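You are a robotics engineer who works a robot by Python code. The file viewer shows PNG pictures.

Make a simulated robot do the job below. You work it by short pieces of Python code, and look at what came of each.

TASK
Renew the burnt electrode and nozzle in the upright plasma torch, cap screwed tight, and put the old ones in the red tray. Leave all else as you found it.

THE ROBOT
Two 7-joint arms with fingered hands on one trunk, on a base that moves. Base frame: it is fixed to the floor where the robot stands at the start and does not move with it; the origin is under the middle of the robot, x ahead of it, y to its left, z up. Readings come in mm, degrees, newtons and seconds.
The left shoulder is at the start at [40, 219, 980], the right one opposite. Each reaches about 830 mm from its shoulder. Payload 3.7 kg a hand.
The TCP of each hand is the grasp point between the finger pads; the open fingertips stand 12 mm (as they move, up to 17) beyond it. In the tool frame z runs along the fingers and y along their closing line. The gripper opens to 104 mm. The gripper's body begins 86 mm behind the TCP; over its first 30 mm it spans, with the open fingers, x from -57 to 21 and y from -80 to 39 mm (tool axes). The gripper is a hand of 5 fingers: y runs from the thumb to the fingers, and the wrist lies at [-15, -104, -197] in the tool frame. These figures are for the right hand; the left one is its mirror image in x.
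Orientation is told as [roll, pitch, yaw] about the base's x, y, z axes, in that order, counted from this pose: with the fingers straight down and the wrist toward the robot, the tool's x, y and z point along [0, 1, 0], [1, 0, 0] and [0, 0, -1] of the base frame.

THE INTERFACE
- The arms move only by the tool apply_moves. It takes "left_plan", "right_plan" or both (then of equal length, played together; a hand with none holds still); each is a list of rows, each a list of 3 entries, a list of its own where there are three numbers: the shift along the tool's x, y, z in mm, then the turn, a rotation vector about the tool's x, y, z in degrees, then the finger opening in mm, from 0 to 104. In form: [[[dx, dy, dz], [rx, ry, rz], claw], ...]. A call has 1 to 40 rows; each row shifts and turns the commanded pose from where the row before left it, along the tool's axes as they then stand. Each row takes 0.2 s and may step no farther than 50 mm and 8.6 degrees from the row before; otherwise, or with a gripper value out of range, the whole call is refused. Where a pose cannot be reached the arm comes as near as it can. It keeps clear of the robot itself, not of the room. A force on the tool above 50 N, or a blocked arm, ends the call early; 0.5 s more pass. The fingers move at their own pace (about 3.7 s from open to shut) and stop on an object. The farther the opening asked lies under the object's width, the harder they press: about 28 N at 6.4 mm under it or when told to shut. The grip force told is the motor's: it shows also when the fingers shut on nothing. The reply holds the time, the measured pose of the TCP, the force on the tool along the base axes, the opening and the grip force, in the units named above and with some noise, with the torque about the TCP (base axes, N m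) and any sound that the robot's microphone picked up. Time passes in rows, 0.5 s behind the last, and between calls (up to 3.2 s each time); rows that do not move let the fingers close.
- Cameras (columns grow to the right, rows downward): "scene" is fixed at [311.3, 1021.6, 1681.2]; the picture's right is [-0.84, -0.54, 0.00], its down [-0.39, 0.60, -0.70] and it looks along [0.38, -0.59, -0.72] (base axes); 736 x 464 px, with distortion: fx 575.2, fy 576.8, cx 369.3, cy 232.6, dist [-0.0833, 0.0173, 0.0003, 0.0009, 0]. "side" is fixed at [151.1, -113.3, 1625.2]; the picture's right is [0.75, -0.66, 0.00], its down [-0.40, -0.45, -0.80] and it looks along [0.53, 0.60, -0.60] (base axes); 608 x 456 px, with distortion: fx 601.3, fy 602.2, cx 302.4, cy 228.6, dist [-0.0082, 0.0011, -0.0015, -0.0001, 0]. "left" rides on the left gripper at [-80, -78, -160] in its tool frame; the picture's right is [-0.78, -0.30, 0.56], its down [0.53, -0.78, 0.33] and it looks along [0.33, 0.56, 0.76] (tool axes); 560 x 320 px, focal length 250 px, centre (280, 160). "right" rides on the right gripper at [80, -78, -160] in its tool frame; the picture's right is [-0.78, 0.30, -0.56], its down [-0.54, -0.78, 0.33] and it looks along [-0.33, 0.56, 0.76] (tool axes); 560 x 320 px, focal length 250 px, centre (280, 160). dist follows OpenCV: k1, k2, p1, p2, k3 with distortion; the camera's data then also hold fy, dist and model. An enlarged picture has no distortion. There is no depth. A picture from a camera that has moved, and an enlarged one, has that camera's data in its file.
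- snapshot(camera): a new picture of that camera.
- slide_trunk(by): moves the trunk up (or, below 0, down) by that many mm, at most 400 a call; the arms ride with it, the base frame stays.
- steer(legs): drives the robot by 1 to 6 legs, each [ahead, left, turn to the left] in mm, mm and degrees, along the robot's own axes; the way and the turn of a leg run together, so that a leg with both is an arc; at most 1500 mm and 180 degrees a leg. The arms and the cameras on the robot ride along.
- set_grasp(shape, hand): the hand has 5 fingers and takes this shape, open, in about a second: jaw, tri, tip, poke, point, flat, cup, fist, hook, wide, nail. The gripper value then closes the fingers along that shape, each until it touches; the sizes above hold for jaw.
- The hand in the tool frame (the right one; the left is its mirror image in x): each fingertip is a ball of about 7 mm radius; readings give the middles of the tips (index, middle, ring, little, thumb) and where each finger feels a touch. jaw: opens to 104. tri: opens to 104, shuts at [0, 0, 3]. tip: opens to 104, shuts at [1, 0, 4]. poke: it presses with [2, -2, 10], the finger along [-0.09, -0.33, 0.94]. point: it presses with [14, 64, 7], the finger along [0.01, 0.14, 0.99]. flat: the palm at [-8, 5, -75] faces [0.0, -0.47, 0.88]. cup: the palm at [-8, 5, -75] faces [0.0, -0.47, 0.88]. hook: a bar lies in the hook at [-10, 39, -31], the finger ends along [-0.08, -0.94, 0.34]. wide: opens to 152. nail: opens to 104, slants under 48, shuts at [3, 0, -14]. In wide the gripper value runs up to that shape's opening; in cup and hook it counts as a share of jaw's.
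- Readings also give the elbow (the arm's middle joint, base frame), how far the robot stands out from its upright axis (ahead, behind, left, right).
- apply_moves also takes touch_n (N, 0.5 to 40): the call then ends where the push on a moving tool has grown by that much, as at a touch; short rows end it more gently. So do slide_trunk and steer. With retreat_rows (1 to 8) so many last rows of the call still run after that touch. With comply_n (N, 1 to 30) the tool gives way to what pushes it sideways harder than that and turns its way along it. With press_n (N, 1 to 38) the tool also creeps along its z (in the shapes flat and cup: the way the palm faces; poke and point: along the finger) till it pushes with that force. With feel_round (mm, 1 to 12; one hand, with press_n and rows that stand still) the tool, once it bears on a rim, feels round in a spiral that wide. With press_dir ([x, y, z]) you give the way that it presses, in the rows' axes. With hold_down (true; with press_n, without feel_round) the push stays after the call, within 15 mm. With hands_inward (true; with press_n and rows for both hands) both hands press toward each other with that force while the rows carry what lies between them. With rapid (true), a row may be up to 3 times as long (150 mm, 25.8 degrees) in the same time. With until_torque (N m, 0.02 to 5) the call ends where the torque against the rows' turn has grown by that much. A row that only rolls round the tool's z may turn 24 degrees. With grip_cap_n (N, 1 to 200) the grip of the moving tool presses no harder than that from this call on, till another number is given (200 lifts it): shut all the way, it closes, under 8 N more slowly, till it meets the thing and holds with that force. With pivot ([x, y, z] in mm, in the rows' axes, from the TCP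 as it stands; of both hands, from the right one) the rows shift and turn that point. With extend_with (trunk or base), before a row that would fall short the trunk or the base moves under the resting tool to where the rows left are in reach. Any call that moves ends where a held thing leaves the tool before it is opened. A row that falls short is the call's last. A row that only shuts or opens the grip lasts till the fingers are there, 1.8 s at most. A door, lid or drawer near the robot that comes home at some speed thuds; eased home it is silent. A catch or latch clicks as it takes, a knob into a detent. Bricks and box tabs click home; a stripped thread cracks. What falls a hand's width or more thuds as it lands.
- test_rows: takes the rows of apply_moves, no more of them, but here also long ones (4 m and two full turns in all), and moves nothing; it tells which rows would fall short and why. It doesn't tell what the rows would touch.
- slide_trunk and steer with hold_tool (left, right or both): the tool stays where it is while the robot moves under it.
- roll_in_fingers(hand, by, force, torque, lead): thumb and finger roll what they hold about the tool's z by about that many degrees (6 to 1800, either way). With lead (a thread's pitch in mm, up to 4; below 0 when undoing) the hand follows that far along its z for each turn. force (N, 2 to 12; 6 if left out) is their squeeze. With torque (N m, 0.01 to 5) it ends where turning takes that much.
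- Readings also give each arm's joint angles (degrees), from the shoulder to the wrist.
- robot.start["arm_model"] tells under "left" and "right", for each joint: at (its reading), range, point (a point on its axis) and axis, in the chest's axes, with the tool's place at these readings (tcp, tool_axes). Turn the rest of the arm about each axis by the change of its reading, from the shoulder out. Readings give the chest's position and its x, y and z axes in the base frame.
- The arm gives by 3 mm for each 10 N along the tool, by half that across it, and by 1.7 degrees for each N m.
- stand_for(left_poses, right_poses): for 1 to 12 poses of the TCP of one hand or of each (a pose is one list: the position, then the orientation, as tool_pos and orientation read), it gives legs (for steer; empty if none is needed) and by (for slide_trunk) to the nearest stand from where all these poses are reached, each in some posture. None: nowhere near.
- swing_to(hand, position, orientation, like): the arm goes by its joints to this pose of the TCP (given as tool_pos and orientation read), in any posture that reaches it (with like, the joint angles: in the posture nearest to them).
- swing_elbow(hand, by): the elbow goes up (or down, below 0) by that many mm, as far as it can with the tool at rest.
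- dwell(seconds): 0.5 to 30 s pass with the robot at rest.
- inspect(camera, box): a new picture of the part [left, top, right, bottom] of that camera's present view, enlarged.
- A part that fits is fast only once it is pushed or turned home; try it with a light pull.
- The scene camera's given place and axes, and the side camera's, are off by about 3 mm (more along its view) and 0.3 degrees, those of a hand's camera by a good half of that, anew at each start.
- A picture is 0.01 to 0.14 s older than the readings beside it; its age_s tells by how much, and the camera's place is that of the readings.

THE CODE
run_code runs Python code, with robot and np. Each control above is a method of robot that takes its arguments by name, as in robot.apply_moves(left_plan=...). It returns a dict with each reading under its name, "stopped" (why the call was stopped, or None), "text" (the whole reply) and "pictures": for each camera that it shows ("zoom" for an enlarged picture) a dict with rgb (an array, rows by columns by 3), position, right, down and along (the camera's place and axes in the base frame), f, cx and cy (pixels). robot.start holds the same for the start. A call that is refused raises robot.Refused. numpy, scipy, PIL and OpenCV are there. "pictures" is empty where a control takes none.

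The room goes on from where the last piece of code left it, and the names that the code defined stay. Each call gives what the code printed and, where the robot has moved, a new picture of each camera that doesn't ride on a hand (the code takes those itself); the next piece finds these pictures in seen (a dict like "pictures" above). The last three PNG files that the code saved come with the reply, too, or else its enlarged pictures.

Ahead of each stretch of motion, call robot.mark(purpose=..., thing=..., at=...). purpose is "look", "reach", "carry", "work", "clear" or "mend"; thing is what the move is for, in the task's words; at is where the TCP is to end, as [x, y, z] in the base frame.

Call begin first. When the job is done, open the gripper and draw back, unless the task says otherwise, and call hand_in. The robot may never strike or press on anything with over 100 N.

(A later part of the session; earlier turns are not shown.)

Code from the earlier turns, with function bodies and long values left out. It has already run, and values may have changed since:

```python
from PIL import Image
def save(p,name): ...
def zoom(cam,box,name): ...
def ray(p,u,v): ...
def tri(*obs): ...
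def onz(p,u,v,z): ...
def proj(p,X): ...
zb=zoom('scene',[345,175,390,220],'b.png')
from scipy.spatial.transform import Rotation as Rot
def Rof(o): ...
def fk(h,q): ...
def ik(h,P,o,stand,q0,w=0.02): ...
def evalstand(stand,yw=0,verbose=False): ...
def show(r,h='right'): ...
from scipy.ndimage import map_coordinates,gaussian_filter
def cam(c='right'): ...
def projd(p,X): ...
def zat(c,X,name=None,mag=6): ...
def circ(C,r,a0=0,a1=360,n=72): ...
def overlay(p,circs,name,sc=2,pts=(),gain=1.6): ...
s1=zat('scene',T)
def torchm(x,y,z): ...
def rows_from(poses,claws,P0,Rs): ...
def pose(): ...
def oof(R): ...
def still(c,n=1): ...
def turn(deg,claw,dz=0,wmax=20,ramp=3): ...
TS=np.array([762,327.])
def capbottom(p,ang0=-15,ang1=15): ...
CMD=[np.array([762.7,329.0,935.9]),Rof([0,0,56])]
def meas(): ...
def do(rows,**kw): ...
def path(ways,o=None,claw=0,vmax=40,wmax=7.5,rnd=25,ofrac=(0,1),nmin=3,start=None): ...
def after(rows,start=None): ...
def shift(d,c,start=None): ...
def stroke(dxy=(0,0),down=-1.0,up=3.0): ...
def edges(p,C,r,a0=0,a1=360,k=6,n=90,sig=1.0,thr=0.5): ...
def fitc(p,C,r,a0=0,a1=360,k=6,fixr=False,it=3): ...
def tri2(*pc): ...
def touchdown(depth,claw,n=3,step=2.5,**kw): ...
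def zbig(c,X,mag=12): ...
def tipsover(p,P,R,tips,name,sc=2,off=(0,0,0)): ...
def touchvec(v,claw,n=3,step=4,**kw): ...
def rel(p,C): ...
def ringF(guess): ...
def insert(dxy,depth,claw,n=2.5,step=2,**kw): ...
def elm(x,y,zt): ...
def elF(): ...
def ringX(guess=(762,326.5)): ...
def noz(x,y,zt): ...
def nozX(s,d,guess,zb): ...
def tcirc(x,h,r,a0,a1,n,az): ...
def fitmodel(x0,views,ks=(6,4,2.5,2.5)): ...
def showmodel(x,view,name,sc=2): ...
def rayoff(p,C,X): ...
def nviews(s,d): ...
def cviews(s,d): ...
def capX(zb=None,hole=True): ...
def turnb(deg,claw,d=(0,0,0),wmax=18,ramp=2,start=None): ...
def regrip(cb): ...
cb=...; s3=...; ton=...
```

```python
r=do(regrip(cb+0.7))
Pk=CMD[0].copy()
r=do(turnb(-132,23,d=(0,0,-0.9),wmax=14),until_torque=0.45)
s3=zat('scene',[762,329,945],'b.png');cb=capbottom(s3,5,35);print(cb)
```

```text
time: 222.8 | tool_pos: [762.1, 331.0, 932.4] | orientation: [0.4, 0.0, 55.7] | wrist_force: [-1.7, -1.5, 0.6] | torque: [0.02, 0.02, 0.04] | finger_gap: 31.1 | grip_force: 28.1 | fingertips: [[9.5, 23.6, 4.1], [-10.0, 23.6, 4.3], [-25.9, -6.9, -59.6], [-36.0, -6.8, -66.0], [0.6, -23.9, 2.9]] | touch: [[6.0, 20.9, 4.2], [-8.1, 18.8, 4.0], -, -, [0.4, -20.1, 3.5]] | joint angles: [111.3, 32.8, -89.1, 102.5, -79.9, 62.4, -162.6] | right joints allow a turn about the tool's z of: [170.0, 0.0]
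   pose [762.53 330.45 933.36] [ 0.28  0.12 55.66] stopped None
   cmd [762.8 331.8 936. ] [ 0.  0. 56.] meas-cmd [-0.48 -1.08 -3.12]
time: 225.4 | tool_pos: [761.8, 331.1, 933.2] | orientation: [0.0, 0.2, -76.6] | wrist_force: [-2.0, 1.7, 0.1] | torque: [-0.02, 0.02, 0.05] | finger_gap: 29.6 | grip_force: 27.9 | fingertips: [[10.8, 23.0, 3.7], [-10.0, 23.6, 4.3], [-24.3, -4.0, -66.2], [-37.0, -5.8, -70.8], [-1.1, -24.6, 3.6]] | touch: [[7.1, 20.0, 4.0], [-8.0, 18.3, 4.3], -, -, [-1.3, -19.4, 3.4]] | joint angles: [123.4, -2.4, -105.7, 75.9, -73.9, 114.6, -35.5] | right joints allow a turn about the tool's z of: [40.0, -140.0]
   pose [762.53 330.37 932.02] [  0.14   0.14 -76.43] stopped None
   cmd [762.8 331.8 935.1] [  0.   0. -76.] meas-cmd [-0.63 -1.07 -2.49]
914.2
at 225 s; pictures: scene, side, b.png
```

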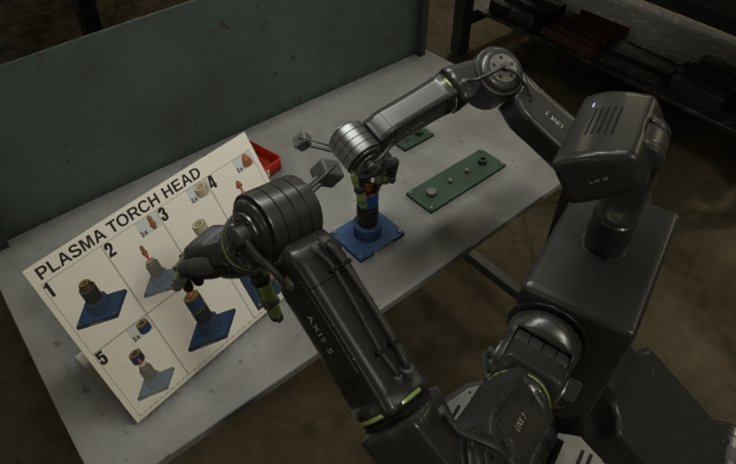

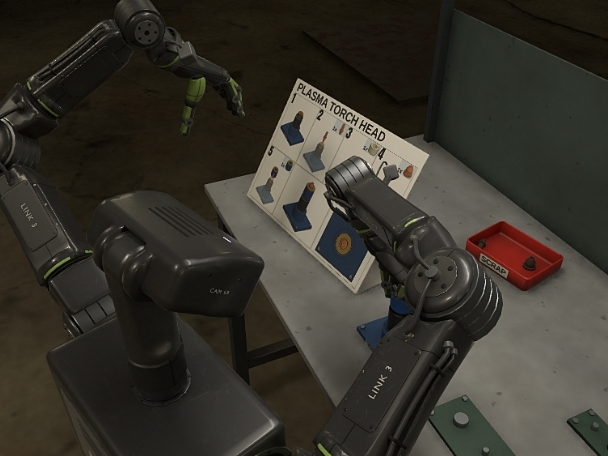

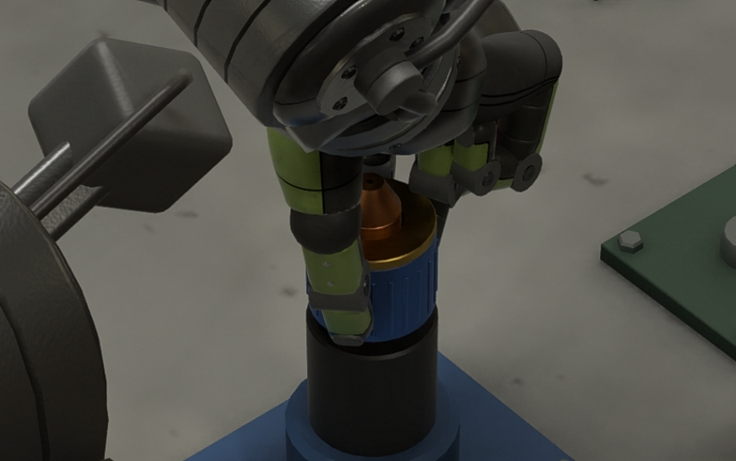

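```python
rows=still(41)+turnb(90,41,d=(0,0,1.2),wmax=22)+still(21)
r=do(rows)
Pk=CMD[0].copy()
r=do(turnb(-88,21,d=(0,0,-0.5),wmax=5),until_torque=0.6)
s3=zat('scene',[762,329,945],'b.png');cb=capbottom(s3,5,35);print(cb);h3=zat('right',[762,329,935],'a.png',mag=3)
```

```text
time: 228.7 | tool_pos: [762.0, 329.4, 933.8] | orientation: [-0.1, 0.1, 13.5] | wrist_force: [-1.2, -0.5, 0.3] | torque: [-0.01, -0.03, -0.03] | finger_gap: 30.9 | grip_force: 25.9 | fingertips: [[10.0, 23.7, 4.4], [-9.9, 24.2, 3.1], [-25.6, -7.6, -59.8], [-36.3, -7.3, -66.2], [1.1, -24.3, 2.7]] | touch: [[7.8, 19.9, 4.7], [-7.2, 19.8, 4.2], -, -, [1.1, -19.9, 3.7]] | joint angles: [123.5, 25.1, -99.3, 108.8, -94.9, 72.8, -106.9] | right joints allow a turn about the tool's z of: [130.0, -50.0]
   pose [761.32 330.34 934.13] [-0.13  0.05 13.63] stopped None
   cmd [762.8 331.8 936.3] [ 0.  0. 14.] meas-cmd [-1.14 -1.93 -2.34]
time: 231.9 | tool_pos: [762.2, 332.5, 934.4] | orientation: [0.0, -0.2, -30.7] | wrist_force: [0.4, 1.7, -0.2] | torque: [0.04, -0.01, 0.57] | finger_gap: 27.3 | grip_force: 27.9 | fingertips: [[9.7, 21.5, 4.2], [-8.0, 23.7, 4.3], [-25.3, -3.8, -65.4], [-37.1, -5.9, -70.0], [-4.8, -24.8, 2.9]] | touch: [[8.9, 19.0, 3.6], [-6.8, 19.9, 4.2], -, -, [-3.0, -20.5, 2.0]] | joint angles: [128.2, 9.6, -104.4, 98.2, -87.6, 93.7, -66.9] | right joints allow a turn about the tool's z of: [80.0, -90.0] | stopped in row 11 (right hand): the torque grew by the amount asked; the commanded pose is now the measured one
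   pose [763.48 331.7  933.13] [  0.    -0.24 -30.81] stopped stopped in row 11 (right hand): the torque grew by the amount asked; the commanded pose is now the measured one
   cmd [762.84 332.1  933.76] [  0.    -0.22 -30.76] meas-cmd [0. 0. 0.]
913.65
at 232 s; pictures: scene, side, b.png, a.png
```

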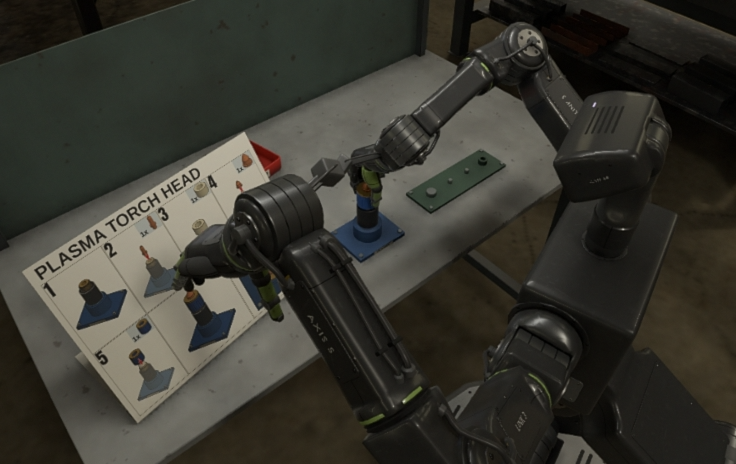

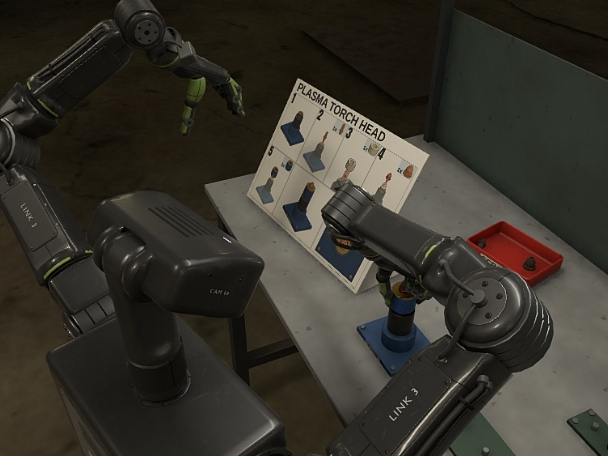

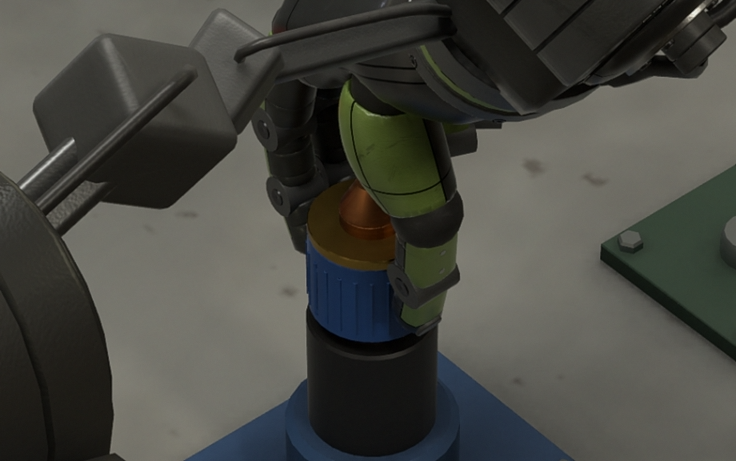

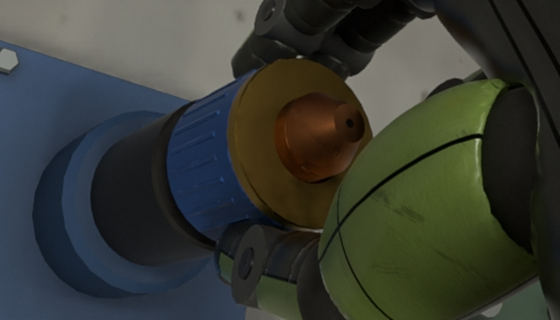

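```python
zb2=zoom('scene',[345,175,390,220],'a.png')
for rng in [(-45,-25),(-30,-10),(-15,5)]:
    print(rng,capbottom(zb,*rng),capbottom(zb2,*rng),capbottom(s1,*rng),capbottom(s3,*rng))
def ribs(p,a0=-60,a1=10):
    d=p['position'][:2]-TS;az=np.arctan2(d[1],d[0]);A=np.arange(a0,a1,.25);im=p['rgb'].astype(float)[...,2]
    pr=np.mean([map_coordinates(im,proj(p,np.c_[TS[0]+21.3*np.cos(np.radians(A)+az),TS[1]+21.3*np.sin(np.radians(A)+az),np.full_like(A,z)]).T[::-1],order=1) for z in np.arange(921,936,.5)],0)
    return A,pr/gaussian_filter(pr,20)-1
def ribmin(p):
    from scipy.signal import find_peaks
    A,pr=ribs(p);i,_=find_peaks(-pr,distance=40,height=0.02);return A[i]
print(ribmin(zb),ribmin(zb2))
Image.fromarray(np.clip(np.hstack([zb['rgb'][:,200:540],zb2['rgb'][:,200:540]]).astype(float)*1.7,0,255).astype(np.uint8)).save('a.png')
```

```text
(-45, -25) 914.2 914.2 913.85 914.05
(-30, -10) 914.2 914.2 913.95 914.05
(-15, 5) 914.25 914.15 914.05 914.05
[-46.75 -32.75 -18.    -3.5    7.  ] [-56.25 -42.25 -28.   -13.25   1.5 ]
at 232 s; pictures: a.png
```

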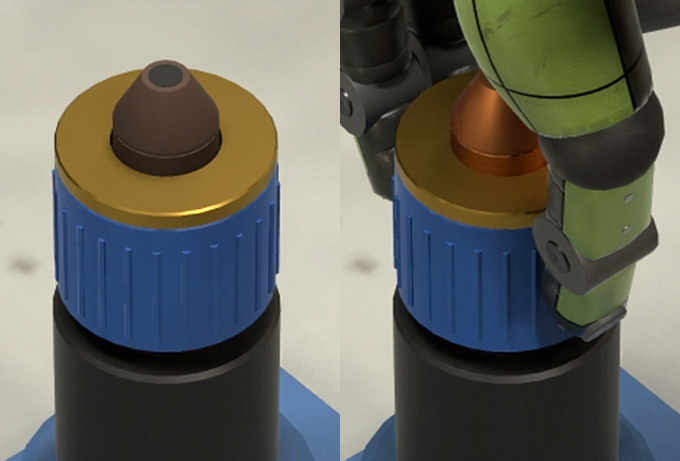

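```python
r=do([[[0,0,0],[0,0,2],21]]*5,until_torque=0.25)
zb3=zoom('scene',[345,175,390,220],'a.png');print(ribmin(zb2),ribmin(zb3),capbottom(zb3,-40,-10))
Image.fromarray(np.clip(np.hstack([zb2['rgb'][:,200:540],zb3['rgb'][:,200:540]]).astype(float)*1.7,0,255).astype(np.uint8)).save('a.png')
```

```text
time: 233.3 | tool_pos: [762.0, 332.2, 933.8] | orientation: [0.3, -0.3, -35.1] | wrist_force: [1.3, 0.4, 0.6] | torque: [0.02, -0.04, 0.87] | finger_gap: 27.5 | grip_force: 27.1 | fingertips: [[8.9, 23.2, 4.2], [-8.6, 24.8, 4.5], [-25.3, -3.8, -65.4], [-37.1, -5.9, -70.0], [-7.3, -23.3, 2.5]] | touch: [[7.7, 18.8, 4.9], [-8.6, 20.1, 3.9], -, -, [-5.5, -20.2, 2.0]] | joint angles: [128.2, 8.1, -104.8, 96.5, -86.3, 95.7, -63.6] | right joints allow a turn about the tool's z of: [80.0, -100.0] | stopped in row 4 (right hand): the torque grew by the amount asked; the commanded pose is now the measured one
   pose [763.74 331.39 933.87] [  0.19  -0.39 -35.13] stopped stopped in row 4 (right hand): the torque grew by the amount asked; the commanded pose is now the measured one
   cmd [762.87 331.8  933.84] [  0.24  -0.34 -35.12] meas-cmd [0. 0. 0.]
[-56.25 -42.25 -28.   -13.25   1.5 ] [-56.5  -42.25 -28.   -13.25   1.25] 914.15
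at 233 s; pictures: scene, side, a.png
```

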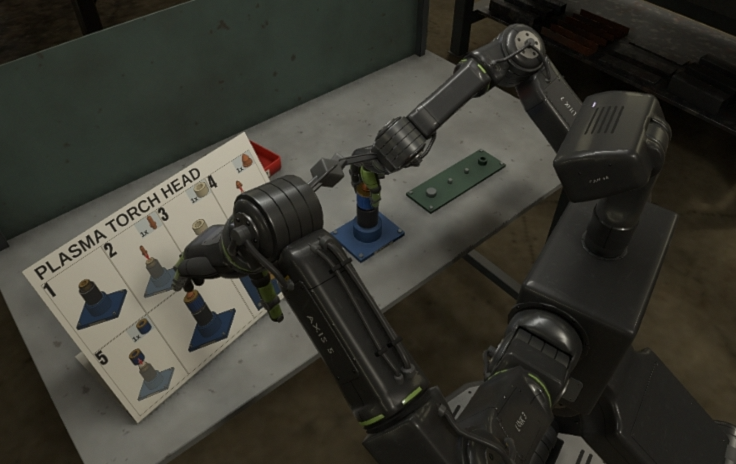

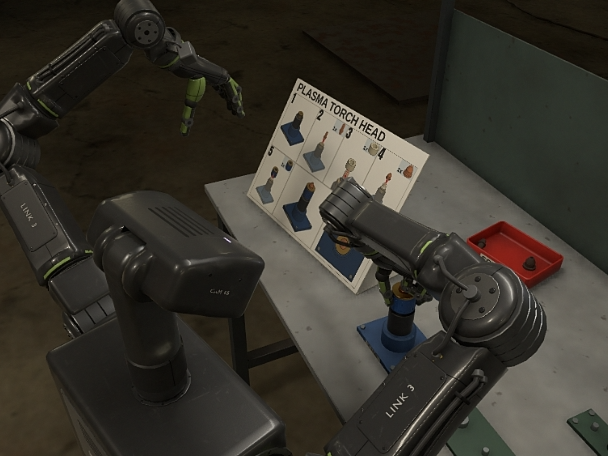

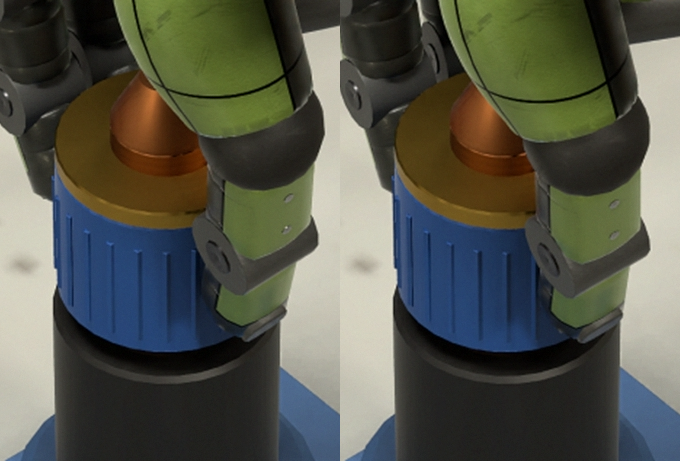

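```python
robot.mark(purpose='clear',thing='cap of the plasma torch',at=[725,345,1110])
rows=still(46)+shift([0,0,6],70)+shift([0,0,14],70)
rows+=path([[762.8,331.8,1030],[725,345,1110]],[0,0,0],claw=80,rnd=35,ofrac=(0.25,1),start=after(rows))
t=robot.test_rows(right_plan=rows)['text'];print(t[:80])
if t.startswith('every'): r=do(rows)
zb4=zoom('scene',[345,175,390,220],'a.png');print(ribmin(zb3),ribmin(zb4),capbottom(zb),capbottom(zb4))
zt2=zoom('side',[455,205,575,300],'b.png');hf=zat('right',[762,330,950],'c.png',mag=5)
```

```text
every row is in reach
right fingertips at the last pose, as now bent (base frame
time: 236.9 | tool_pos: [724.9, 343.7, 1108.4] | orientation: [0.0, 0.2, -1.5] | wrist_force: [-0.1, -0.2, -0.3] | torque: [0.0, -0.04, -0.01] | finger_gap: 77.6 | grip_force: 0.0 | fingertips: [[9.2, 47.4, 3.9], [-9.8, 47.0, 4.3], [-25.3, -7.2, -55.3], [-36.7, -8.7, -61.4], [-1.1, -48.0, 3.2]] | joint angles: [138.4, 14.8, -87.7, 85.8, -79.4, 96.7, -107.0] | right joints allow a turn about the tool's z of: [70.0, -60.0]
   pose [ 726.69  344.12 1110.65] [-0.    0.12 -1.48] stopped None
   cmd [ 725.  345. 1110.] [ 0.  0. -0.] meas-cmd [ 0.79 -1.09 -0.48]
[-56.5  -42.25 -28.   -13.25   1.25] [-56.25 -42.25 -27.75 -13.25   1.5 ] 914.25 914.2
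at 237 s; pictures: scene, side, a.png, b.png, c.png
```

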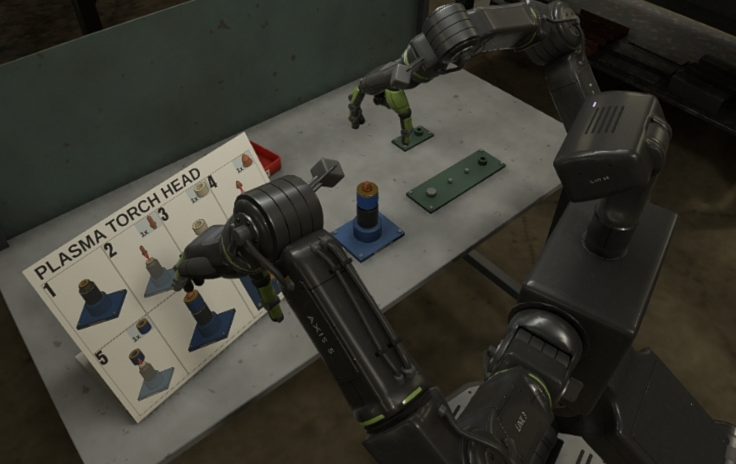

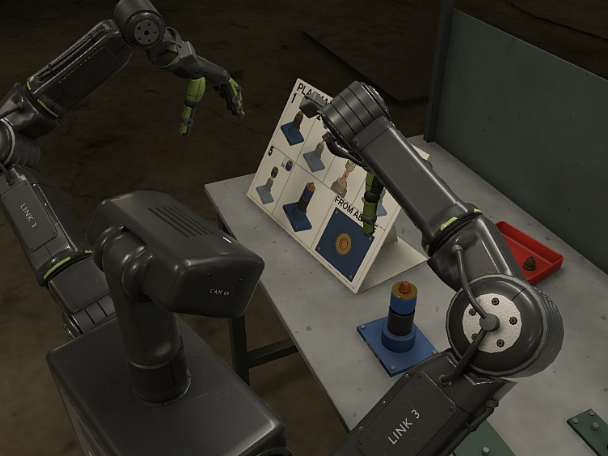

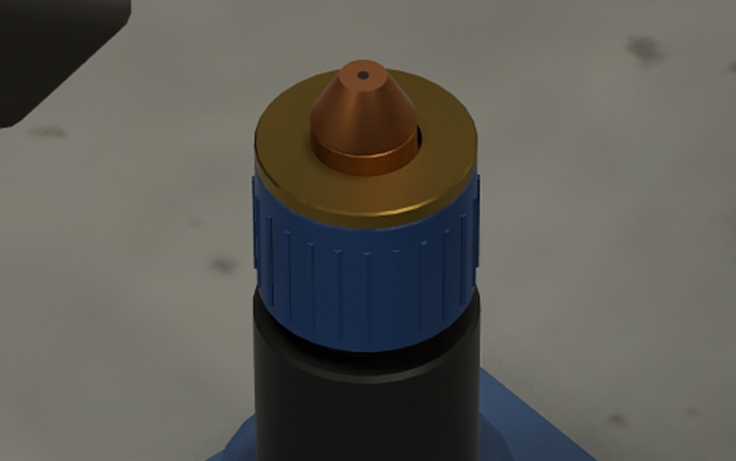

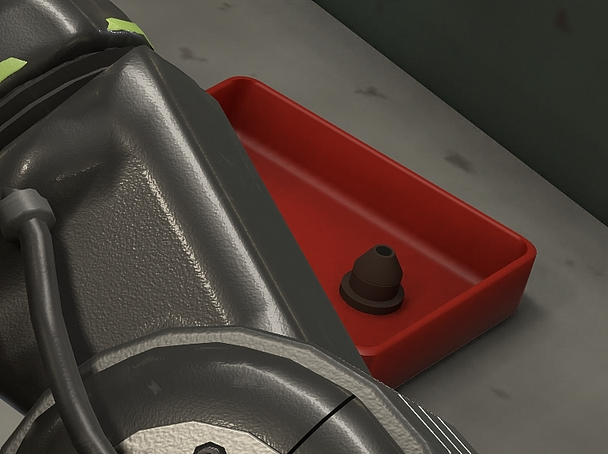

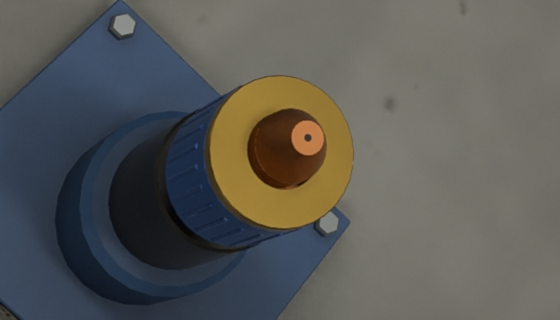

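Request:
hand_in()

```text
Handed in.
```

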